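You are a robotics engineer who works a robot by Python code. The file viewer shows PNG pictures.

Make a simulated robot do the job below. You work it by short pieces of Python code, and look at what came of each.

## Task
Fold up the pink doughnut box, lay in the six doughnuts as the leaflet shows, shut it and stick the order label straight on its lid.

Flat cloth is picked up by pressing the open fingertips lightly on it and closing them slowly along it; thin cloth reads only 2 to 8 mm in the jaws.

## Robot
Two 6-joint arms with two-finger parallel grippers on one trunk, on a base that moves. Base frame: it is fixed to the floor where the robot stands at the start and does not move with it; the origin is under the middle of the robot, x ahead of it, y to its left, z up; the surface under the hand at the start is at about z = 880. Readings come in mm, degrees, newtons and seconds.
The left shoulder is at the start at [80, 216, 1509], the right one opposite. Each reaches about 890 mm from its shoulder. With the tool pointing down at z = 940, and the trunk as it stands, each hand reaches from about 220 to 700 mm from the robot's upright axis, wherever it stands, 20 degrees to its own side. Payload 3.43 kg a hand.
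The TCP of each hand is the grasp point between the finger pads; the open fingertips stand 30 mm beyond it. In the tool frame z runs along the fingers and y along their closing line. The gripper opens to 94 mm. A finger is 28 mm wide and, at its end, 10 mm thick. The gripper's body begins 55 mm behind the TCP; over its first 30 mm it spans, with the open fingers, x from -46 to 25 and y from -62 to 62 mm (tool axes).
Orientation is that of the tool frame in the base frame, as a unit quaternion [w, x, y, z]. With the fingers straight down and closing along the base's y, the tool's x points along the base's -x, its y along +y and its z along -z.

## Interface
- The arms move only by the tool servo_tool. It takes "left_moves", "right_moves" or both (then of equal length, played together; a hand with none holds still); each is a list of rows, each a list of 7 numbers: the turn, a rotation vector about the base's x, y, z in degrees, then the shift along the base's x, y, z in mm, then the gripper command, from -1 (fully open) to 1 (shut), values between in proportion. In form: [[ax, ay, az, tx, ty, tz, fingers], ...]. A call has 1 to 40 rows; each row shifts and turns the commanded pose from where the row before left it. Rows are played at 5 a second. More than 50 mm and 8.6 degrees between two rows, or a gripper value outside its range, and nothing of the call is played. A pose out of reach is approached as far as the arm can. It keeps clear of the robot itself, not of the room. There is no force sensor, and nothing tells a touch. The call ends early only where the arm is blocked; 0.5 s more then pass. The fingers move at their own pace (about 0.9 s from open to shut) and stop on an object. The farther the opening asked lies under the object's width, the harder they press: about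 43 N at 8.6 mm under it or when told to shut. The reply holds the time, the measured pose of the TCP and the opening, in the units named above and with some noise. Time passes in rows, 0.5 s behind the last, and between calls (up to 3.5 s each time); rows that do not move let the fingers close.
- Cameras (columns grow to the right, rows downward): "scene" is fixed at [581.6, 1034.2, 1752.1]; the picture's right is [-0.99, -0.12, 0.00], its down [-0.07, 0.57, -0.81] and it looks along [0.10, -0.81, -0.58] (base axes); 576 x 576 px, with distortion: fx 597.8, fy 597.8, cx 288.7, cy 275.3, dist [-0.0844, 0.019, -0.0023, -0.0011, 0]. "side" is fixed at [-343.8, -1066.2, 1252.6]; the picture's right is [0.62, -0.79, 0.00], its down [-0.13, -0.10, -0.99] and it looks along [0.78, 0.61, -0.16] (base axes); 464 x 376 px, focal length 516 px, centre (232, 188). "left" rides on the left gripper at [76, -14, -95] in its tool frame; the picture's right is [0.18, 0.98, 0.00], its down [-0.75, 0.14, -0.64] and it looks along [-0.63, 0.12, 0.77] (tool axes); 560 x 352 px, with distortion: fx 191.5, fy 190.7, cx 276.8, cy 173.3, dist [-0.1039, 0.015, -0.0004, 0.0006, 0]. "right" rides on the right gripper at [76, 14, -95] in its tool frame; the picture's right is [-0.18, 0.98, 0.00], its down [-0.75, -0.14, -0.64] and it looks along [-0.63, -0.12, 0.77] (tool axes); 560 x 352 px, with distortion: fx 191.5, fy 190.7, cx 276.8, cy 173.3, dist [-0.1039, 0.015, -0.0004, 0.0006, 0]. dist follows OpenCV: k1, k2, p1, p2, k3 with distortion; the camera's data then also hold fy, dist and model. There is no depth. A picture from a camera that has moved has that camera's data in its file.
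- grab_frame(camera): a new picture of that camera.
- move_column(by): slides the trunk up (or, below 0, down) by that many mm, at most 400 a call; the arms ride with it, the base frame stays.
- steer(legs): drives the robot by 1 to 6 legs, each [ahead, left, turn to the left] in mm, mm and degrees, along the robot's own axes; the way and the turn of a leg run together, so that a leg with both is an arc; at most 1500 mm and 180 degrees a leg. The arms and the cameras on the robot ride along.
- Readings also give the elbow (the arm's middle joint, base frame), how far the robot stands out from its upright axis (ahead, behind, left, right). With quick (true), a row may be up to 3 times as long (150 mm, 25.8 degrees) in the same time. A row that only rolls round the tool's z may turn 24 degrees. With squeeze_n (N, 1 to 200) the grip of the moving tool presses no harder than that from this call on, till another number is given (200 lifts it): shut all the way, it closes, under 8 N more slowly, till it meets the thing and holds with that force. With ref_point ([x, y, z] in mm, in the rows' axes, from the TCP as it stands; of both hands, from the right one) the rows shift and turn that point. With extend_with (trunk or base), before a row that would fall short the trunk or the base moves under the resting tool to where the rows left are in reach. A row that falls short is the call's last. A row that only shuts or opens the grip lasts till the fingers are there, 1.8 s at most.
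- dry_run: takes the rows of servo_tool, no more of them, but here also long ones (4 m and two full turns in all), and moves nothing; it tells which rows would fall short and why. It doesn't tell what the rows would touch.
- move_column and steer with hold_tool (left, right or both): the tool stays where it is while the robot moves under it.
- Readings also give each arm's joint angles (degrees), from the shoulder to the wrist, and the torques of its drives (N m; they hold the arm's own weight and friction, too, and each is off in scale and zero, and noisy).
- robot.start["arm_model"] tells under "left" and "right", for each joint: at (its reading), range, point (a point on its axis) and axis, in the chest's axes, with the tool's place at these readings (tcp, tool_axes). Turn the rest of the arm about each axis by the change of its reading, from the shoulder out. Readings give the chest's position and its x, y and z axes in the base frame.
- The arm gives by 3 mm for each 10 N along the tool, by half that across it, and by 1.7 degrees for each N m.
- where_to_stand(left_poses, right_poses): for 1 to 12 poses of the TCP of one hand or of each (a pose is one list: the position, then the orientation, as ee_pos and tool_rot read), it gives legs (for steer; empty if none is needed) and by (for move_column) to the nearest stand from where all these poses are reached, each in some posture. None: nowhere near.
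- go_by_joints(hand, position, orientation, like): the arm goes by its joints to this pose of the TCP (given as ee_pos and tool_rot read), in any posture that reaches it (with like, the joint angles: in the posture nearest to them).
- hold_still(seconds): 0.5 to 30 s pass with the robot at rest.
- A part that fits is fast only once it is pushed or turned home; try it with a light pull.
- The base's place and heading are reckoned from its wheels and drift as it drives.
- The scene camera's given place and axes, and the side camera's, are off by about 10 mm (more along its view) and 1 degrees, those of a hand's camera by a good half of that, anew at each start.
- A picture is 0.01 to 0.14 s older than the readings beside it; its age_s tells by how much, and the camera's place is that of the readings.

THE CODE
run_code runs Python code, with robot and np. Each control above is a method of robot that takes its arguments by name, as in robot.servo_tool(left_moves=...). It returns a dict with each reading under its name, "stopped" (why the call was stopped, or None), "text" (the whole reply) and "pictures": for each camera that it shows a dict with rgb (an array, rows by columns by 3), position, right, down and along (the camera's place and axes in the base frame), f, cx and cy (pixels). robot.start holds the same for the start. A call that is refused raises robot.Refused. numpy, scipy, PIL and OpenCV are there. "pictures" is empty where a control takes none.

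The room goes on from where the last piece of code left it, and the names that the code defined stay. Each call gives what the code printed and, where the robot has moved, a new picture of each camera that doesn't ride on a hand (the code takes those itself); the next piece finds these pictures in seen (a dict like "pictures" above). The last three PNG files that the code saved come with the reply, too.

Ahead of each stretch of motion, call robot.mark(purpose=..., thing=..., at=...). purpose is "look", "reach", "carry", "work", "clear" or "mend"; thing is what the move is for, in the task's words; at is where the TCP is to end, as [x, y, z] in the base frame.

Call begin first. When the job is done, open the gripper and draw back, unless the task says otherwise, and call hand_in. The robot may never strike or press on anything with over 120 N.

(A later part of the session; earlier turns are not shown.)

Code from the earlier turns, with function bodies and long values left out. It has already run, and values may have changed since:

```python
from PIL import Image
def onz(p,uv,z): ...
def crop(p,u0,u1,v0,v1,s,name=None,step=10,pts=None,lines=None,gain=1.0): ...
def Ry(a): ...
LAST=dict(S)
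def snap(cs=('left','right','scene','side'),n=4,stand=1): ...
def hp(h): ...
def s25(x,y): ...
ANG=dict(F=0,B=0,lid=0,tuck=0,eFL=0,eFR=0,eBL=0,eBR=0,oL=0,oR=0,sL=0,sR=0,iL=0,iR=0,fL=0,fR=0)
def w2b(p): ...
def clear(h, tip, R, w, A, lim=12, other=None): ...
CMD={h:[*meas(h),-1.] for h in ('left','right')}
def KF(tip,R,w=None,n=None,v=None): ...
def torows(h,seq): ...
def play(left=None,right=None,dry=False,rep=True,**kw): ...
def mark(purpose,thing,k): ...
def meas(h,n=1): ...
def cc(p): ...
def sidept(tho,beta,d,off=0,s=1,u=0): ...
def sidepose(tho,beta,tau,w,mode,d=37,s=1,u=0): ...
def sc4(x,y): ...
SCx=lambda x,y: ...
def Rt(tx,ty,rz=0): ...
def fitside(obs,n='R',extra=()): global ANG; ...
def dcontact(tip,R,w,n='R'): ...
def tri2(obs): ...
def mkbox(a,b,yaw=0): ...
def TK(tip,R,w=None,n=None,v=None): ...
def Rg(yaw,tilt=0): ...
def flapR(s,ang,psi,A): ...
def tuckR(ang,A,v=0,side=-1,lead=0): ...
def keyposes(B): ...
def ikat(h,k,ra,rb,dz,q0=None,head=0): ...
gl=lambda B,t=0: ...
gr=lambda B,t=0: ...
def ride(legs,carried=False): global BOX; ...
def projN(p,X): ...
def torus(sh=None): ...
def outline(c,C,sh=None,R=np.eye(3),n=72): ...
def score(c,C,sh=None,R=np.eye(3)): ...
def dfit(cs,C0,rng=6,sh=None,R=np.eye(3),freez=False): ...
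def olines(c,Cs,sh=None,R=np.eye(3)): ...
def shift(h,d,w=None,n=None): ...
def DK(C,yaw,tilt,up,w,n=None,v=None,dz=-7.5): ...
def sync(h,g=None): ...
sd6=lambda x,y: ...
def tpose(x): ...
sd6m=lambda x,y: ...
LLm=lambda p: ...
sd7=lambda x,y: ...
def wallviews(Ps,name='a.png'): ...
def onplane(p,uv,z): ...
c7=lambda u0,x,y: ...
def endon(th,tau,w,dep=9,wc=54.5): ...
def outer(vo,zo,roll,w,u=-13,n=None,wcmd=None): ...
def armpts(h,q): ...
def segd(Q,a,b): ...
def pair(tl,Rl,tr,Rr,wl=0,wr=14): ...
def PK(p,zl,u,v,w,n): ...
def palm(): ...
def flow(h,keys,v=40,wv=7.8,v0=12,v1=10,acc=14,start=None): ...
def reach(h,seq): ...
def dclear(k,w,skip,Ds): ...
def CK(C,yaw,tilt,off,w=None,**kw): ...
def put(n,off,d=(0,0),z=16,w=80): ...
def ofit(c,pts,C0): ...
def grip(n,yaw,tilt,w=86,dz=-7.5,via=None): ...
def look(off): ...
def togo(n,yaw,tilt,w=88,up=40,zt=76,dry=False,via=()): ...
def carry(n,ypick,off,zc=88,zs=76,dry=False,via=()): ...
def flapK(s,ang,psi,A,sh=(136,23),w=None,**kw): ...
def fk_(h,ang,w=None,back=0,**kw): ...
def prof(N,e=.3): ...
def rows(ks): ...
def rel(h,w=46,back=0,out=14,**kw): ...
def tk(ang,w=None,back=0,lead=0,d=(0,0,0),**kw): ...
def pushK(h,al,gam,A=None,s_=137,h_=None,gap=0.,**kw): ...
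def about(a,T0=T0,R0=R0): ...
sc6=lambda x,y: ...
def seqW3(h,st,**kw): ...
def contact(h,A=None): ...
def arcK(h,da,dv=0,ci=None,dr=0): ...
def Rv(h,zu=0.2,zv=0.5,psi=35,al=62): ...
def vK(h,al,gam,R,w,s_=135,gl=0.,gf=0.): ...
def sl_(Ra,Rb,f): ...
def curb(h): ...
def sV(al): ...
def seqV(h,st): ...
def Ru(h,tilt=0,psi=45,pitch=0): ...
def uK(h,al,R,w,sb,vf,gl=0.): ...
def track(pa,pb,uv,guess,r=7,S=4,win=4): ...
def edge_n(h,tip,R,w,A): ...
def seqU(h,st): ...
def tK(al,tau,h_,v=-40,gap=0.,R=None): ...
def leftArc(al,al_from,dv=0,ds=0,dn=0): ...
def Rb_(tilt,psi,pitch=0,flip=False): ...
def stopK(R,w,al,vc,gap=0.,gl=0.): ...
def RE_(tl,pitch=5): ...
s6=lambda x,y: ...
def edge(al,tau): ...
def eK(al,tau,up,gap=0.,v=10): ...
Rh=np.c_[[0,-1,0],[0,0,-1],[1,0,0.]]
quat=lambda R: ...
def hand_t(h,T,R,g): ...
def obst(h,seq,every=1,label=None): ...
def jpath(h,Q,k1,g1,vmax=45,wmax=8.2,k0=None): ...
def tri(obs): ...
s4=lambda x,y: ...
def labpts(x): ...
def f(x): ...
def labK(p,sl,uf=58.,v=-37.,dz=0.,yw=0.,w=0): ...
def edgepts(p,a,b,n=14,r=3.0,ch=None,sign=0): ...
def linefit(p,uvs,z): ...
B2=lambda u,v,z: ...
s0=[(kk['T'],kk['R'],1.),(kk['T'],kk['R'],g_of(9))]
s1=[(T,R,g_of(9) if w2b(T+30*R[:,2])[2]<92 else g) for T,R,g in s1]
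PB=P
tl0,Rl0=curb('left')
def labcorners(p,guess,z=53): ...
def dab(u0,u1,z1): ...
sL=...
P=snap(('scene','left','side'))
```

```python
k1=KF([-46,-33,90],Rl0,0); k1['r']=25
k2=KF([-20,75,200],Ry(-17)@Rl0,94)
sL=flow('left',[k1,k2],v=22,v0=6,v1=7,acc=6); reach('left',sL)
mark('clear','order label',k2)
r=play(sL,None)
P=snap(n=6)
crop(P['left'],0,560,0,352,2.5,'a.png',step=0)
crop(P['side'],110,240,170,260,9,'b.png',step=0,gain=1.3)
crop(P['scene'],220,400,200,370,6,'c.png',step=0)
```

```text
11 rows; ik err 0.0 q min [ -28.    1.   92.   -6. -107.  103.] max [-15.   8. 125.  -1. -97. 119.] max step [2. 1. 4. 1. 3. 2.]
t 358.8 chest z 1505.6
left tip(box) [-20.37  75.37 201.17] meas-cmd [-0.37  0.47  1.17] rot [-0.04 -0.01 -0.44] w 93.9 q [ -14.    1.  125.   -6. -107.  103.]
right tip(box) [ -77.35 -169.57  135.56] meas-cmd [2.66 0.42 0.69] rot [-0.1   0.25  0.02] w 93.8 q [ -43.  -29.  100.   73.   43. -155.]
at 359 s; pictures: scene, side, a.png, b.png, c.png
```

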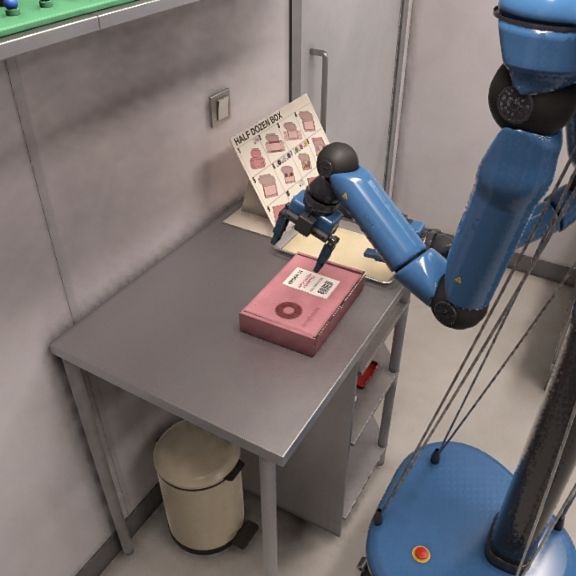

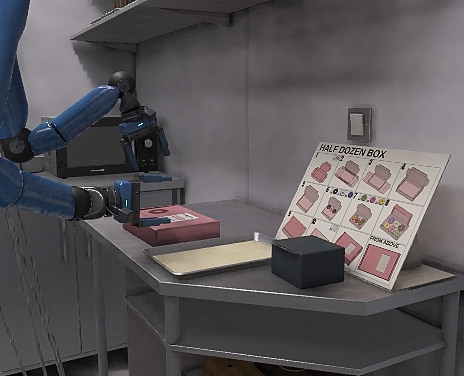

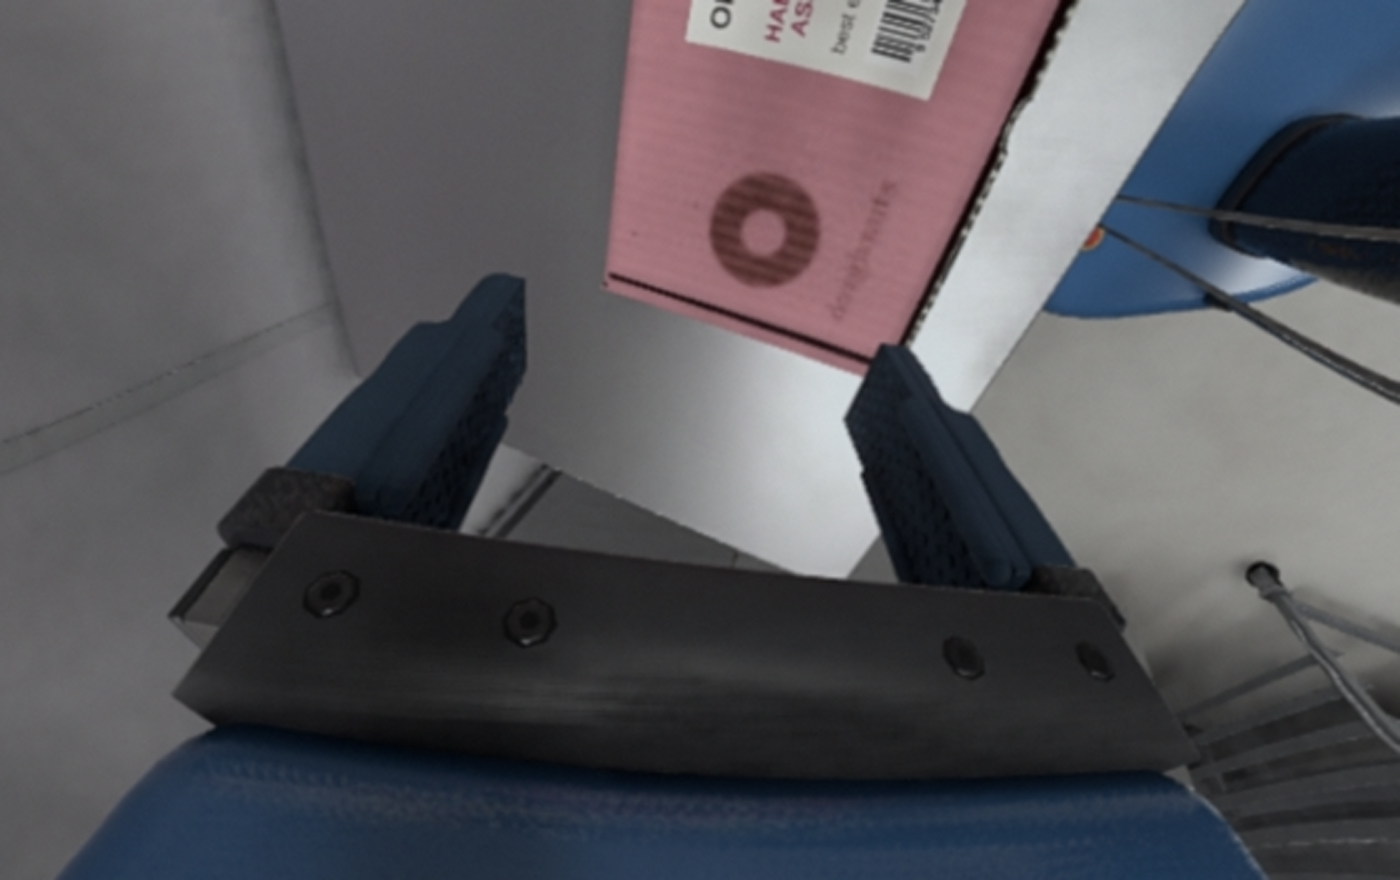

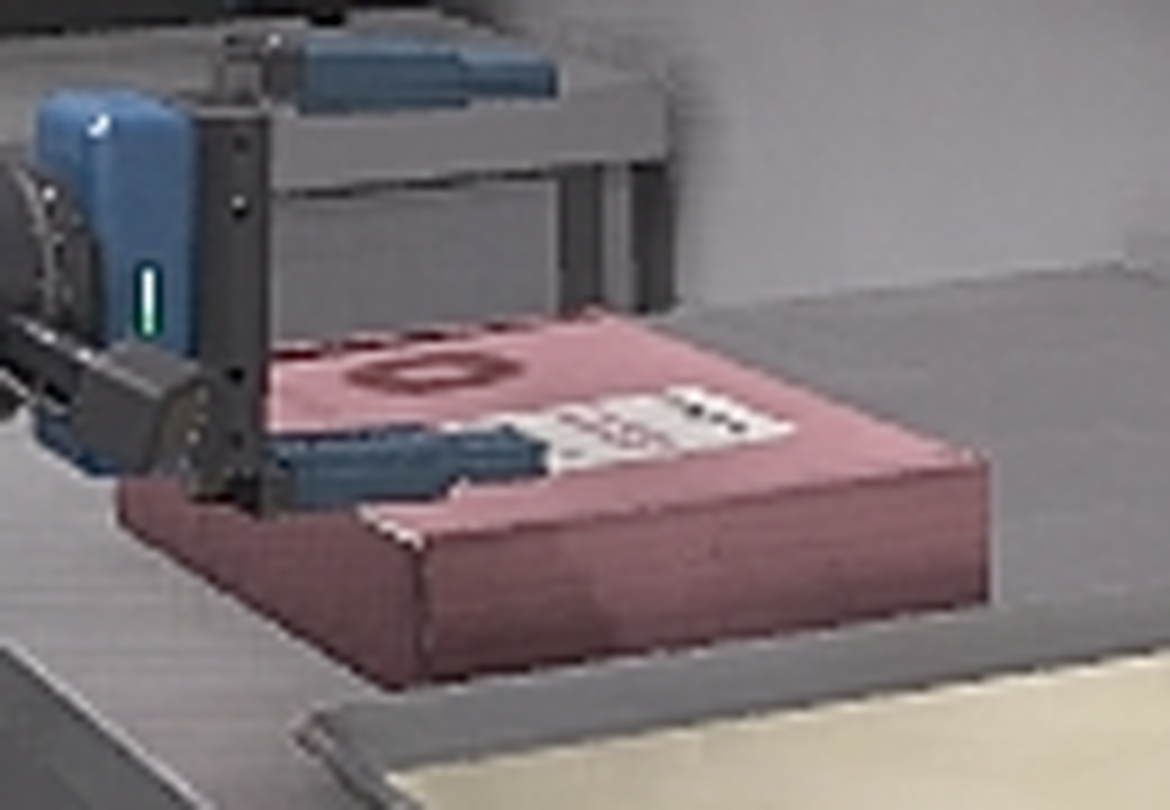

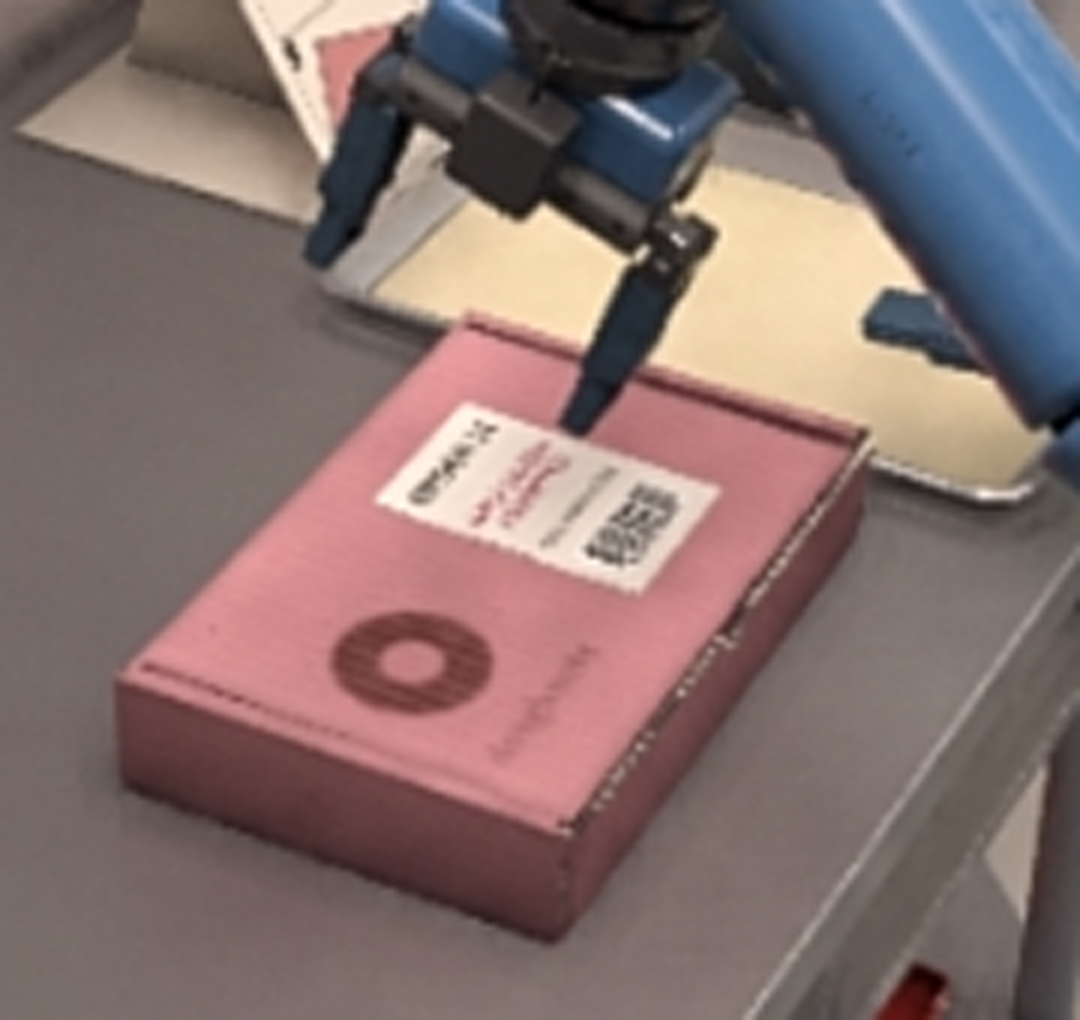

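```python
L=P['left']; S=P['scene']; pk=[1,-.5,-.5]
pt=lambda x,y,z:onz(cc(L),s25(x,y),881+z)
out={}
for nm,a,b,z,ch in (('hinge',pt(632,8,53.5),pt(608,262,53.5),53.5,pk),('left wall',pt(630,296,55.5),pt(850,369,55.5),55.5,pk),('label left',pt(695,44,52.5),pt(920,97,52.5),52.5,[0,1,0])):
    e=edgepts(L,a,b,ch=ch,r=2); print(nm,linefit(L,e,z))
print('label corners',w2b(pt(686,42,53)).round(1),w2b(pt(928,99,52)).round(1),'lid left corners',w2b(pt(609,274,53.5)).round(1))
s6=lambda x,y:((x+.5)/6-.5+220,(y+.5)/6-.5+200)
C=np.array([w2b(onz(cc(S),s6(*p),881+52.5)) for p in ((465,402),(720,488),(641,594),(376,501))]); Bc=np.array([w2b(onz(cc(S),s6(*p),881+55)) for p in ((470,312),(872,432),(570,835),(117,678))])
print('scene: label centre - box centre',(C.mean(0)-Bc.mean(0))[:2].round(1))
for cam,pts in (('side',((344,247),(301,287),(451,154),(320,142),(256,234),(146,250))),('scene',((274,245),(388,283),(232,141),(305,95)))):
    for uv in pts:
        u0,sc_=track(P[cam],robot.start['pictures'][cam],uv,(0,0),r=5,win=5); print(cam,uv,(u0-uv).round(1),round(sc_,2))
for h in ('left','right'):
    t,R=curb(h); print(h,sorted(clear(h,t,R,94,ANG,lim=130),key=lambda x:x[2])[:2])
kz=KF([-85,-230,225],Ry(-4)@Rh,94); sR=flow('right',[kz],v=22,v0=7,v1=7,acc=6); reach('right',sR); print(robot.dry_run(right_moves=torows('right',sR))['text'])
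```

```text
hinge (array([84. , 56.4]), np.float64(-0.54), 0.15)
left wall (array([ -4.2, 137.9]), np.float64(-0.45), 0.26)
label left (array([-3.5,  2.3]), np.float64(-0.64), 0.06)
label corners [53.8  2.2 53. ] [-59.9   2.4  52. ] lid left corners [ 82.  127.7  53.5]
scene: label centre - box centre [  4.9 -40.6]
side (344, 247) [0. 0.] 1.0
side (301, 287) [ 0.  -0.2] 0.98
side (451, 154) [0. 0.] 0.99
side (320, 142) [0. 0.] 1.0
side (256, 234) [-5.   0.5] 0.57
side (146, 250) [0.2 0. ] 0.59
scene (274, 245) [2.5 0.2] 0.7
scene (388, 283) [ 0.5 -0.8] 0.91
scene (232, 141) [0. 0.] 1.0
scene (305, 95) [0. 0.] 1.0
left [('F', 'tip+', 129.1)]
right [('oR', 'tip+', 33.7), ('sR', 'tip+', 33.8)]
7 rows; ik err 0.0 q min [ -42.  -38.  101.   50.   26. -154.] max [ -21.  -30.  115.   72.   43. -138.] max step [5. 2. 3. 5. 4. 4.]
every row is in reach
at 359 s; pictures: scene, side
```

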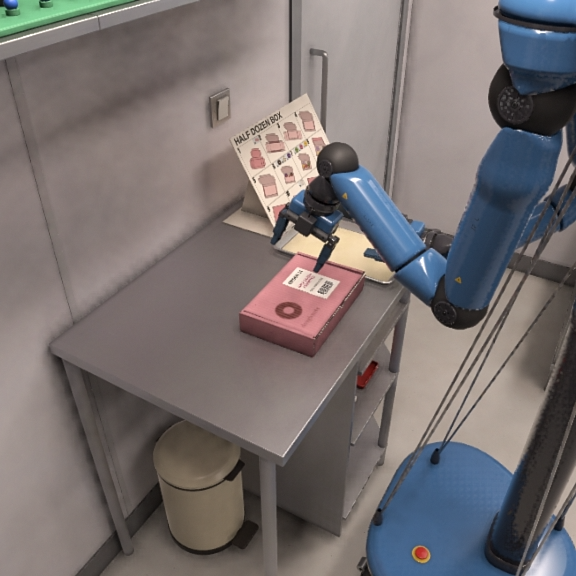

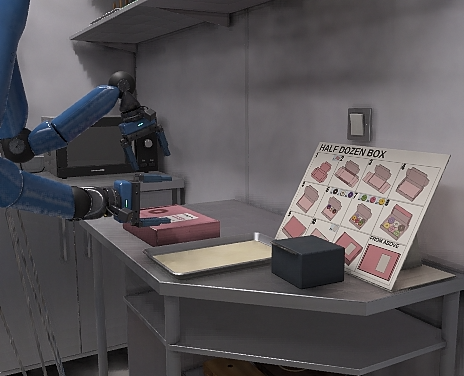

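```python
mark('clear','doughnut box',kz)
r=play(None,sR)
P=snap(('scene','side'),n=6)
a=crop(robot.start['pictures']['side'],110,464,130,310,4,step=0,gain=1.2); b=crop(P['side'],110,464,130,310,4,step=0,gain=1.2)
Image.fromarray(np.vstack([a,b])).save('a.png')
crop(P['scene'],220,420,160,370,5,'c.png',step=0)
```

```text
t 361.1 chest z 1505.6
left tip(box) [-20.54  75.12 201.01] meas-cmd [-0.53  0.19  1.02] rot [ 0.01  0.02 -0.41] w 93.9 q [ -14.    1.  125.   -6. -107.  103.]
right tip(box) [ -83.06 -230.57  223.98] meas-cmd [ 1.94 -0.67 -1.02] rot [0.01 0.01 0.2 ] w 93.8 q [ -20.  -38.  115.   49.   25. -137.]
at 361 s; pictures: scene, side, a.png, c.png
```

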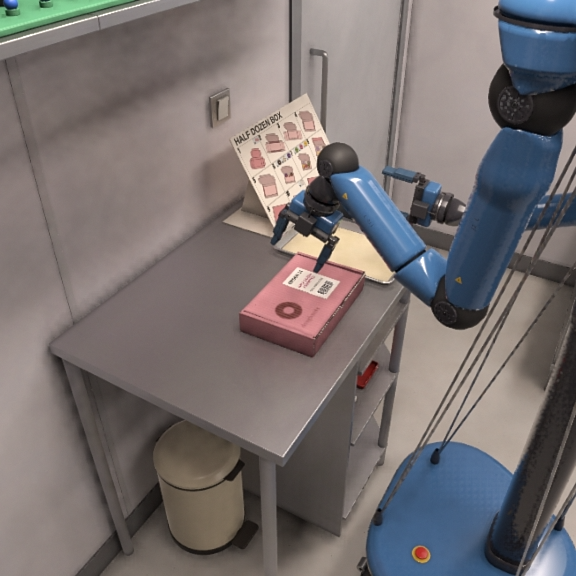

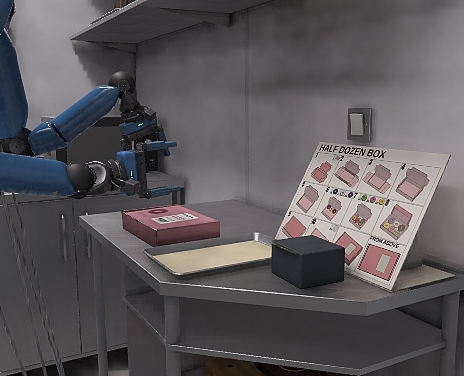

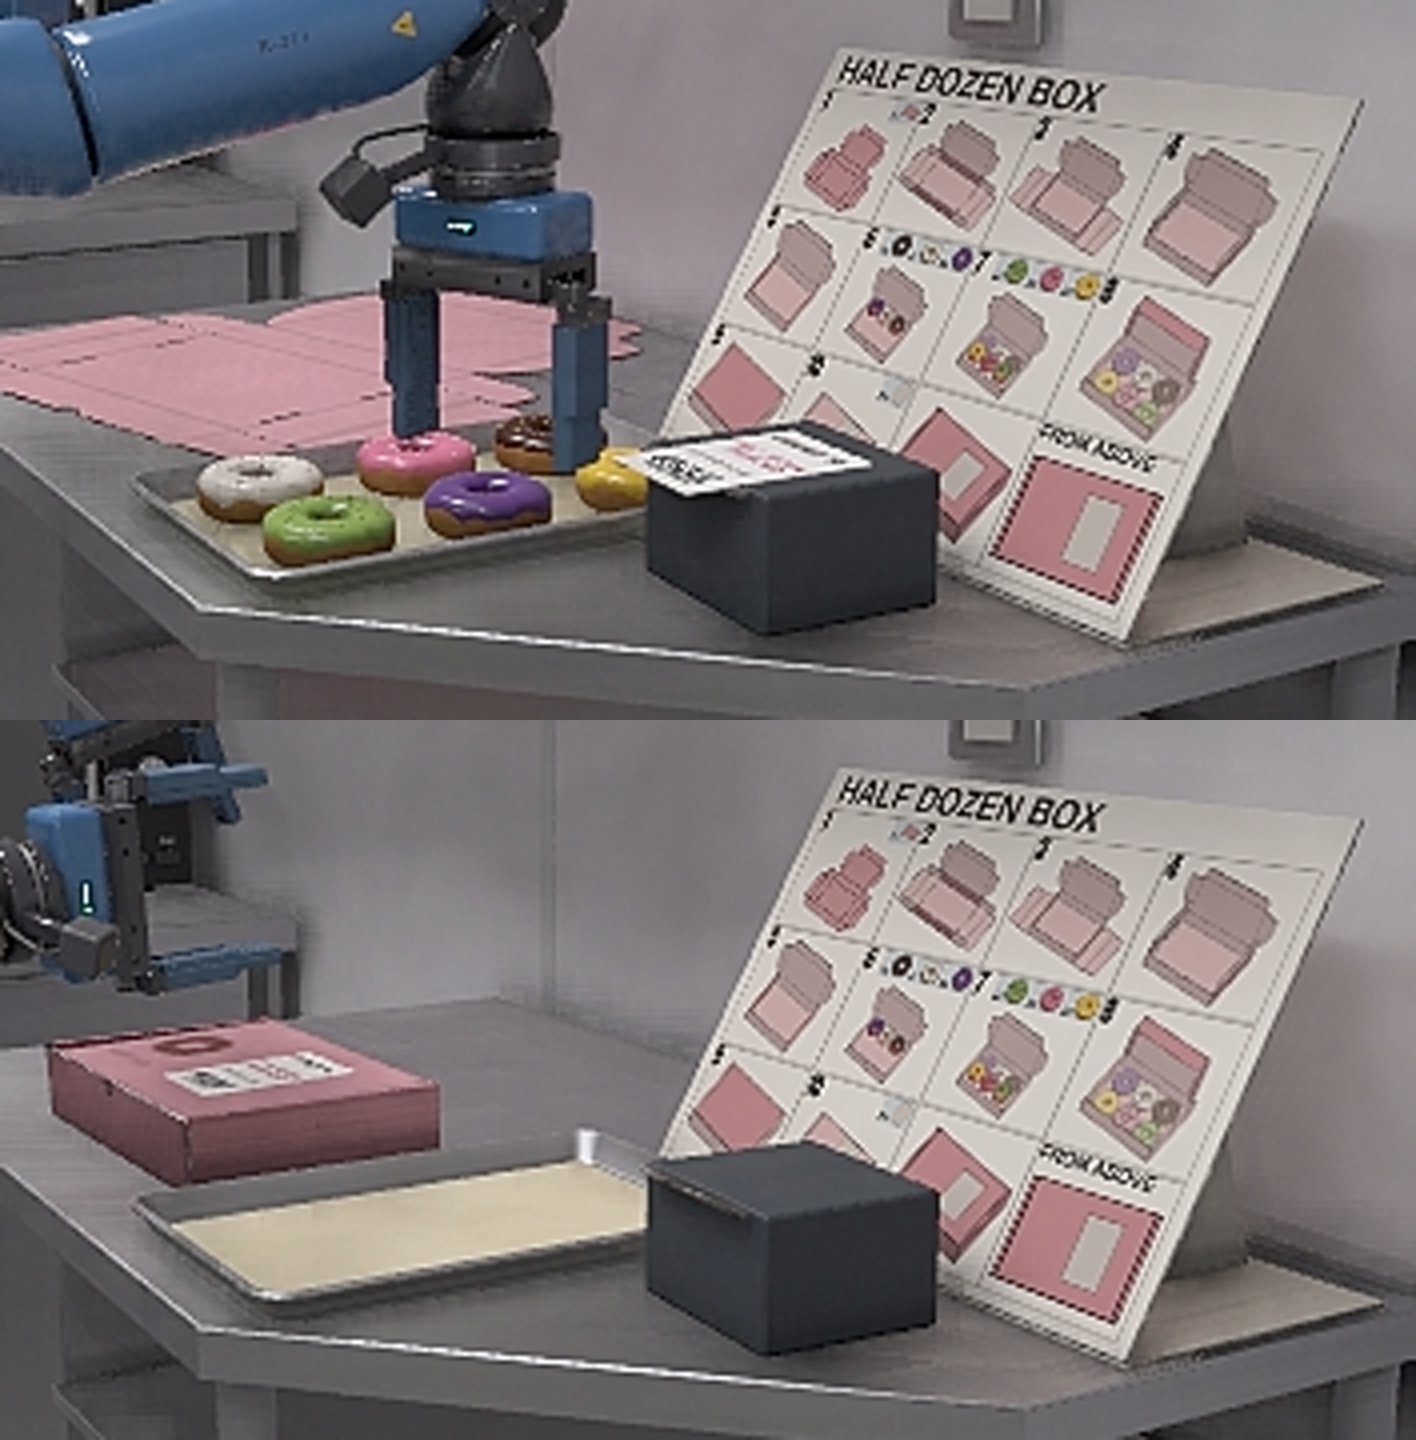

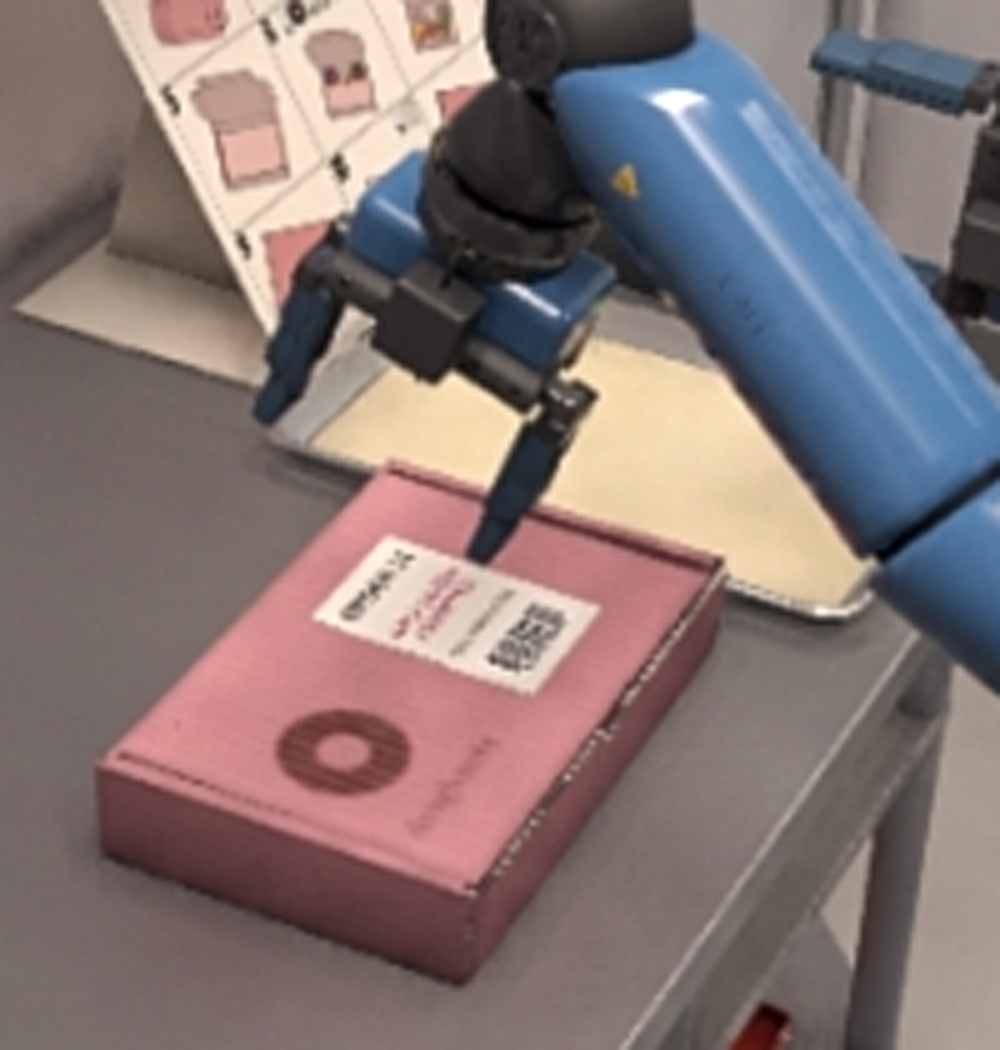

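```python
from PIL import Image
for cam in ["scene","side"]:
    r = robot.grab_frame(camera=cam)
    p = r["pictures"][cam]
    im = Image.fromarray(np.asarray(p["rgb"]).astype(np.uint8))
    im = im.resize((im.width*2, im.height*2), Image.LANCZOS)
    im.save(f"final_{cam}.png")
print(r["text"][:1500])
```

```text
taken
at 361 s; pictures: final_scene.png, final_side.png
```

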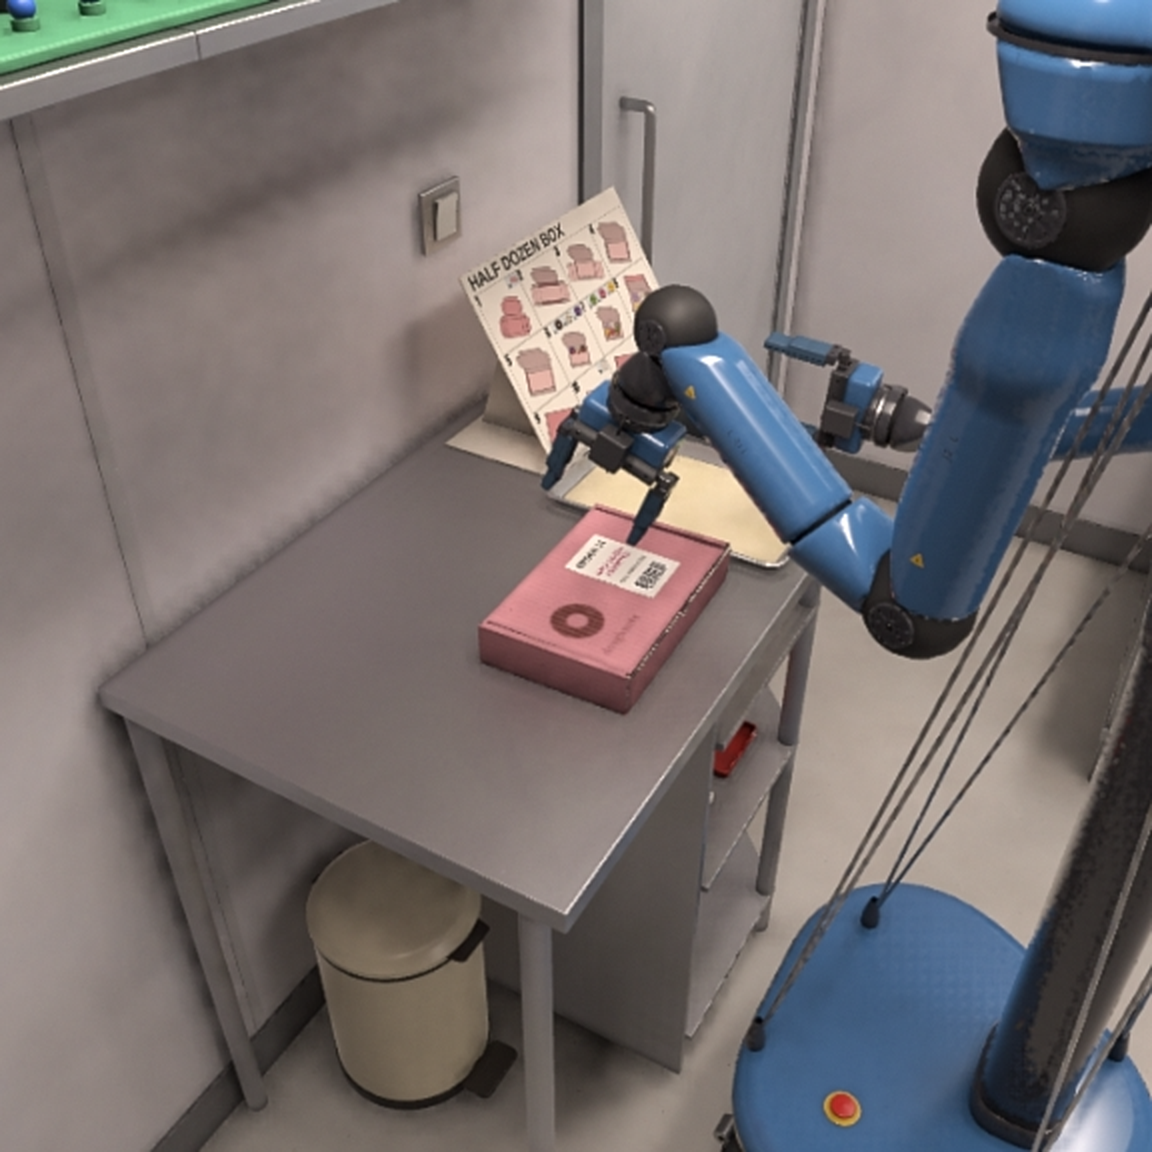

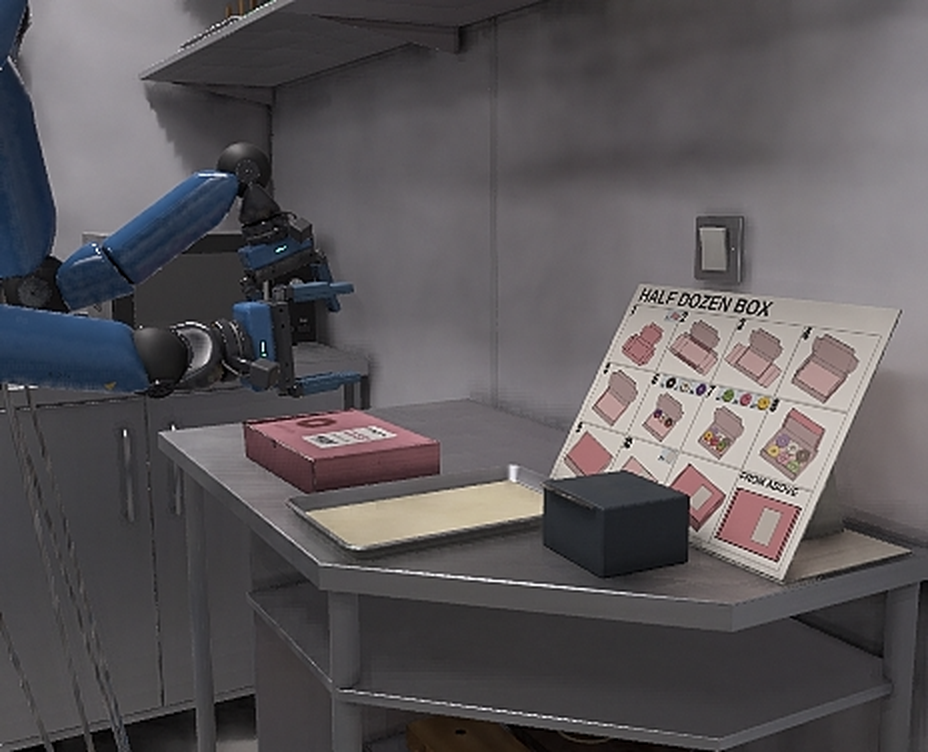

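Request:
hand_in()

```text
Handed in.
```

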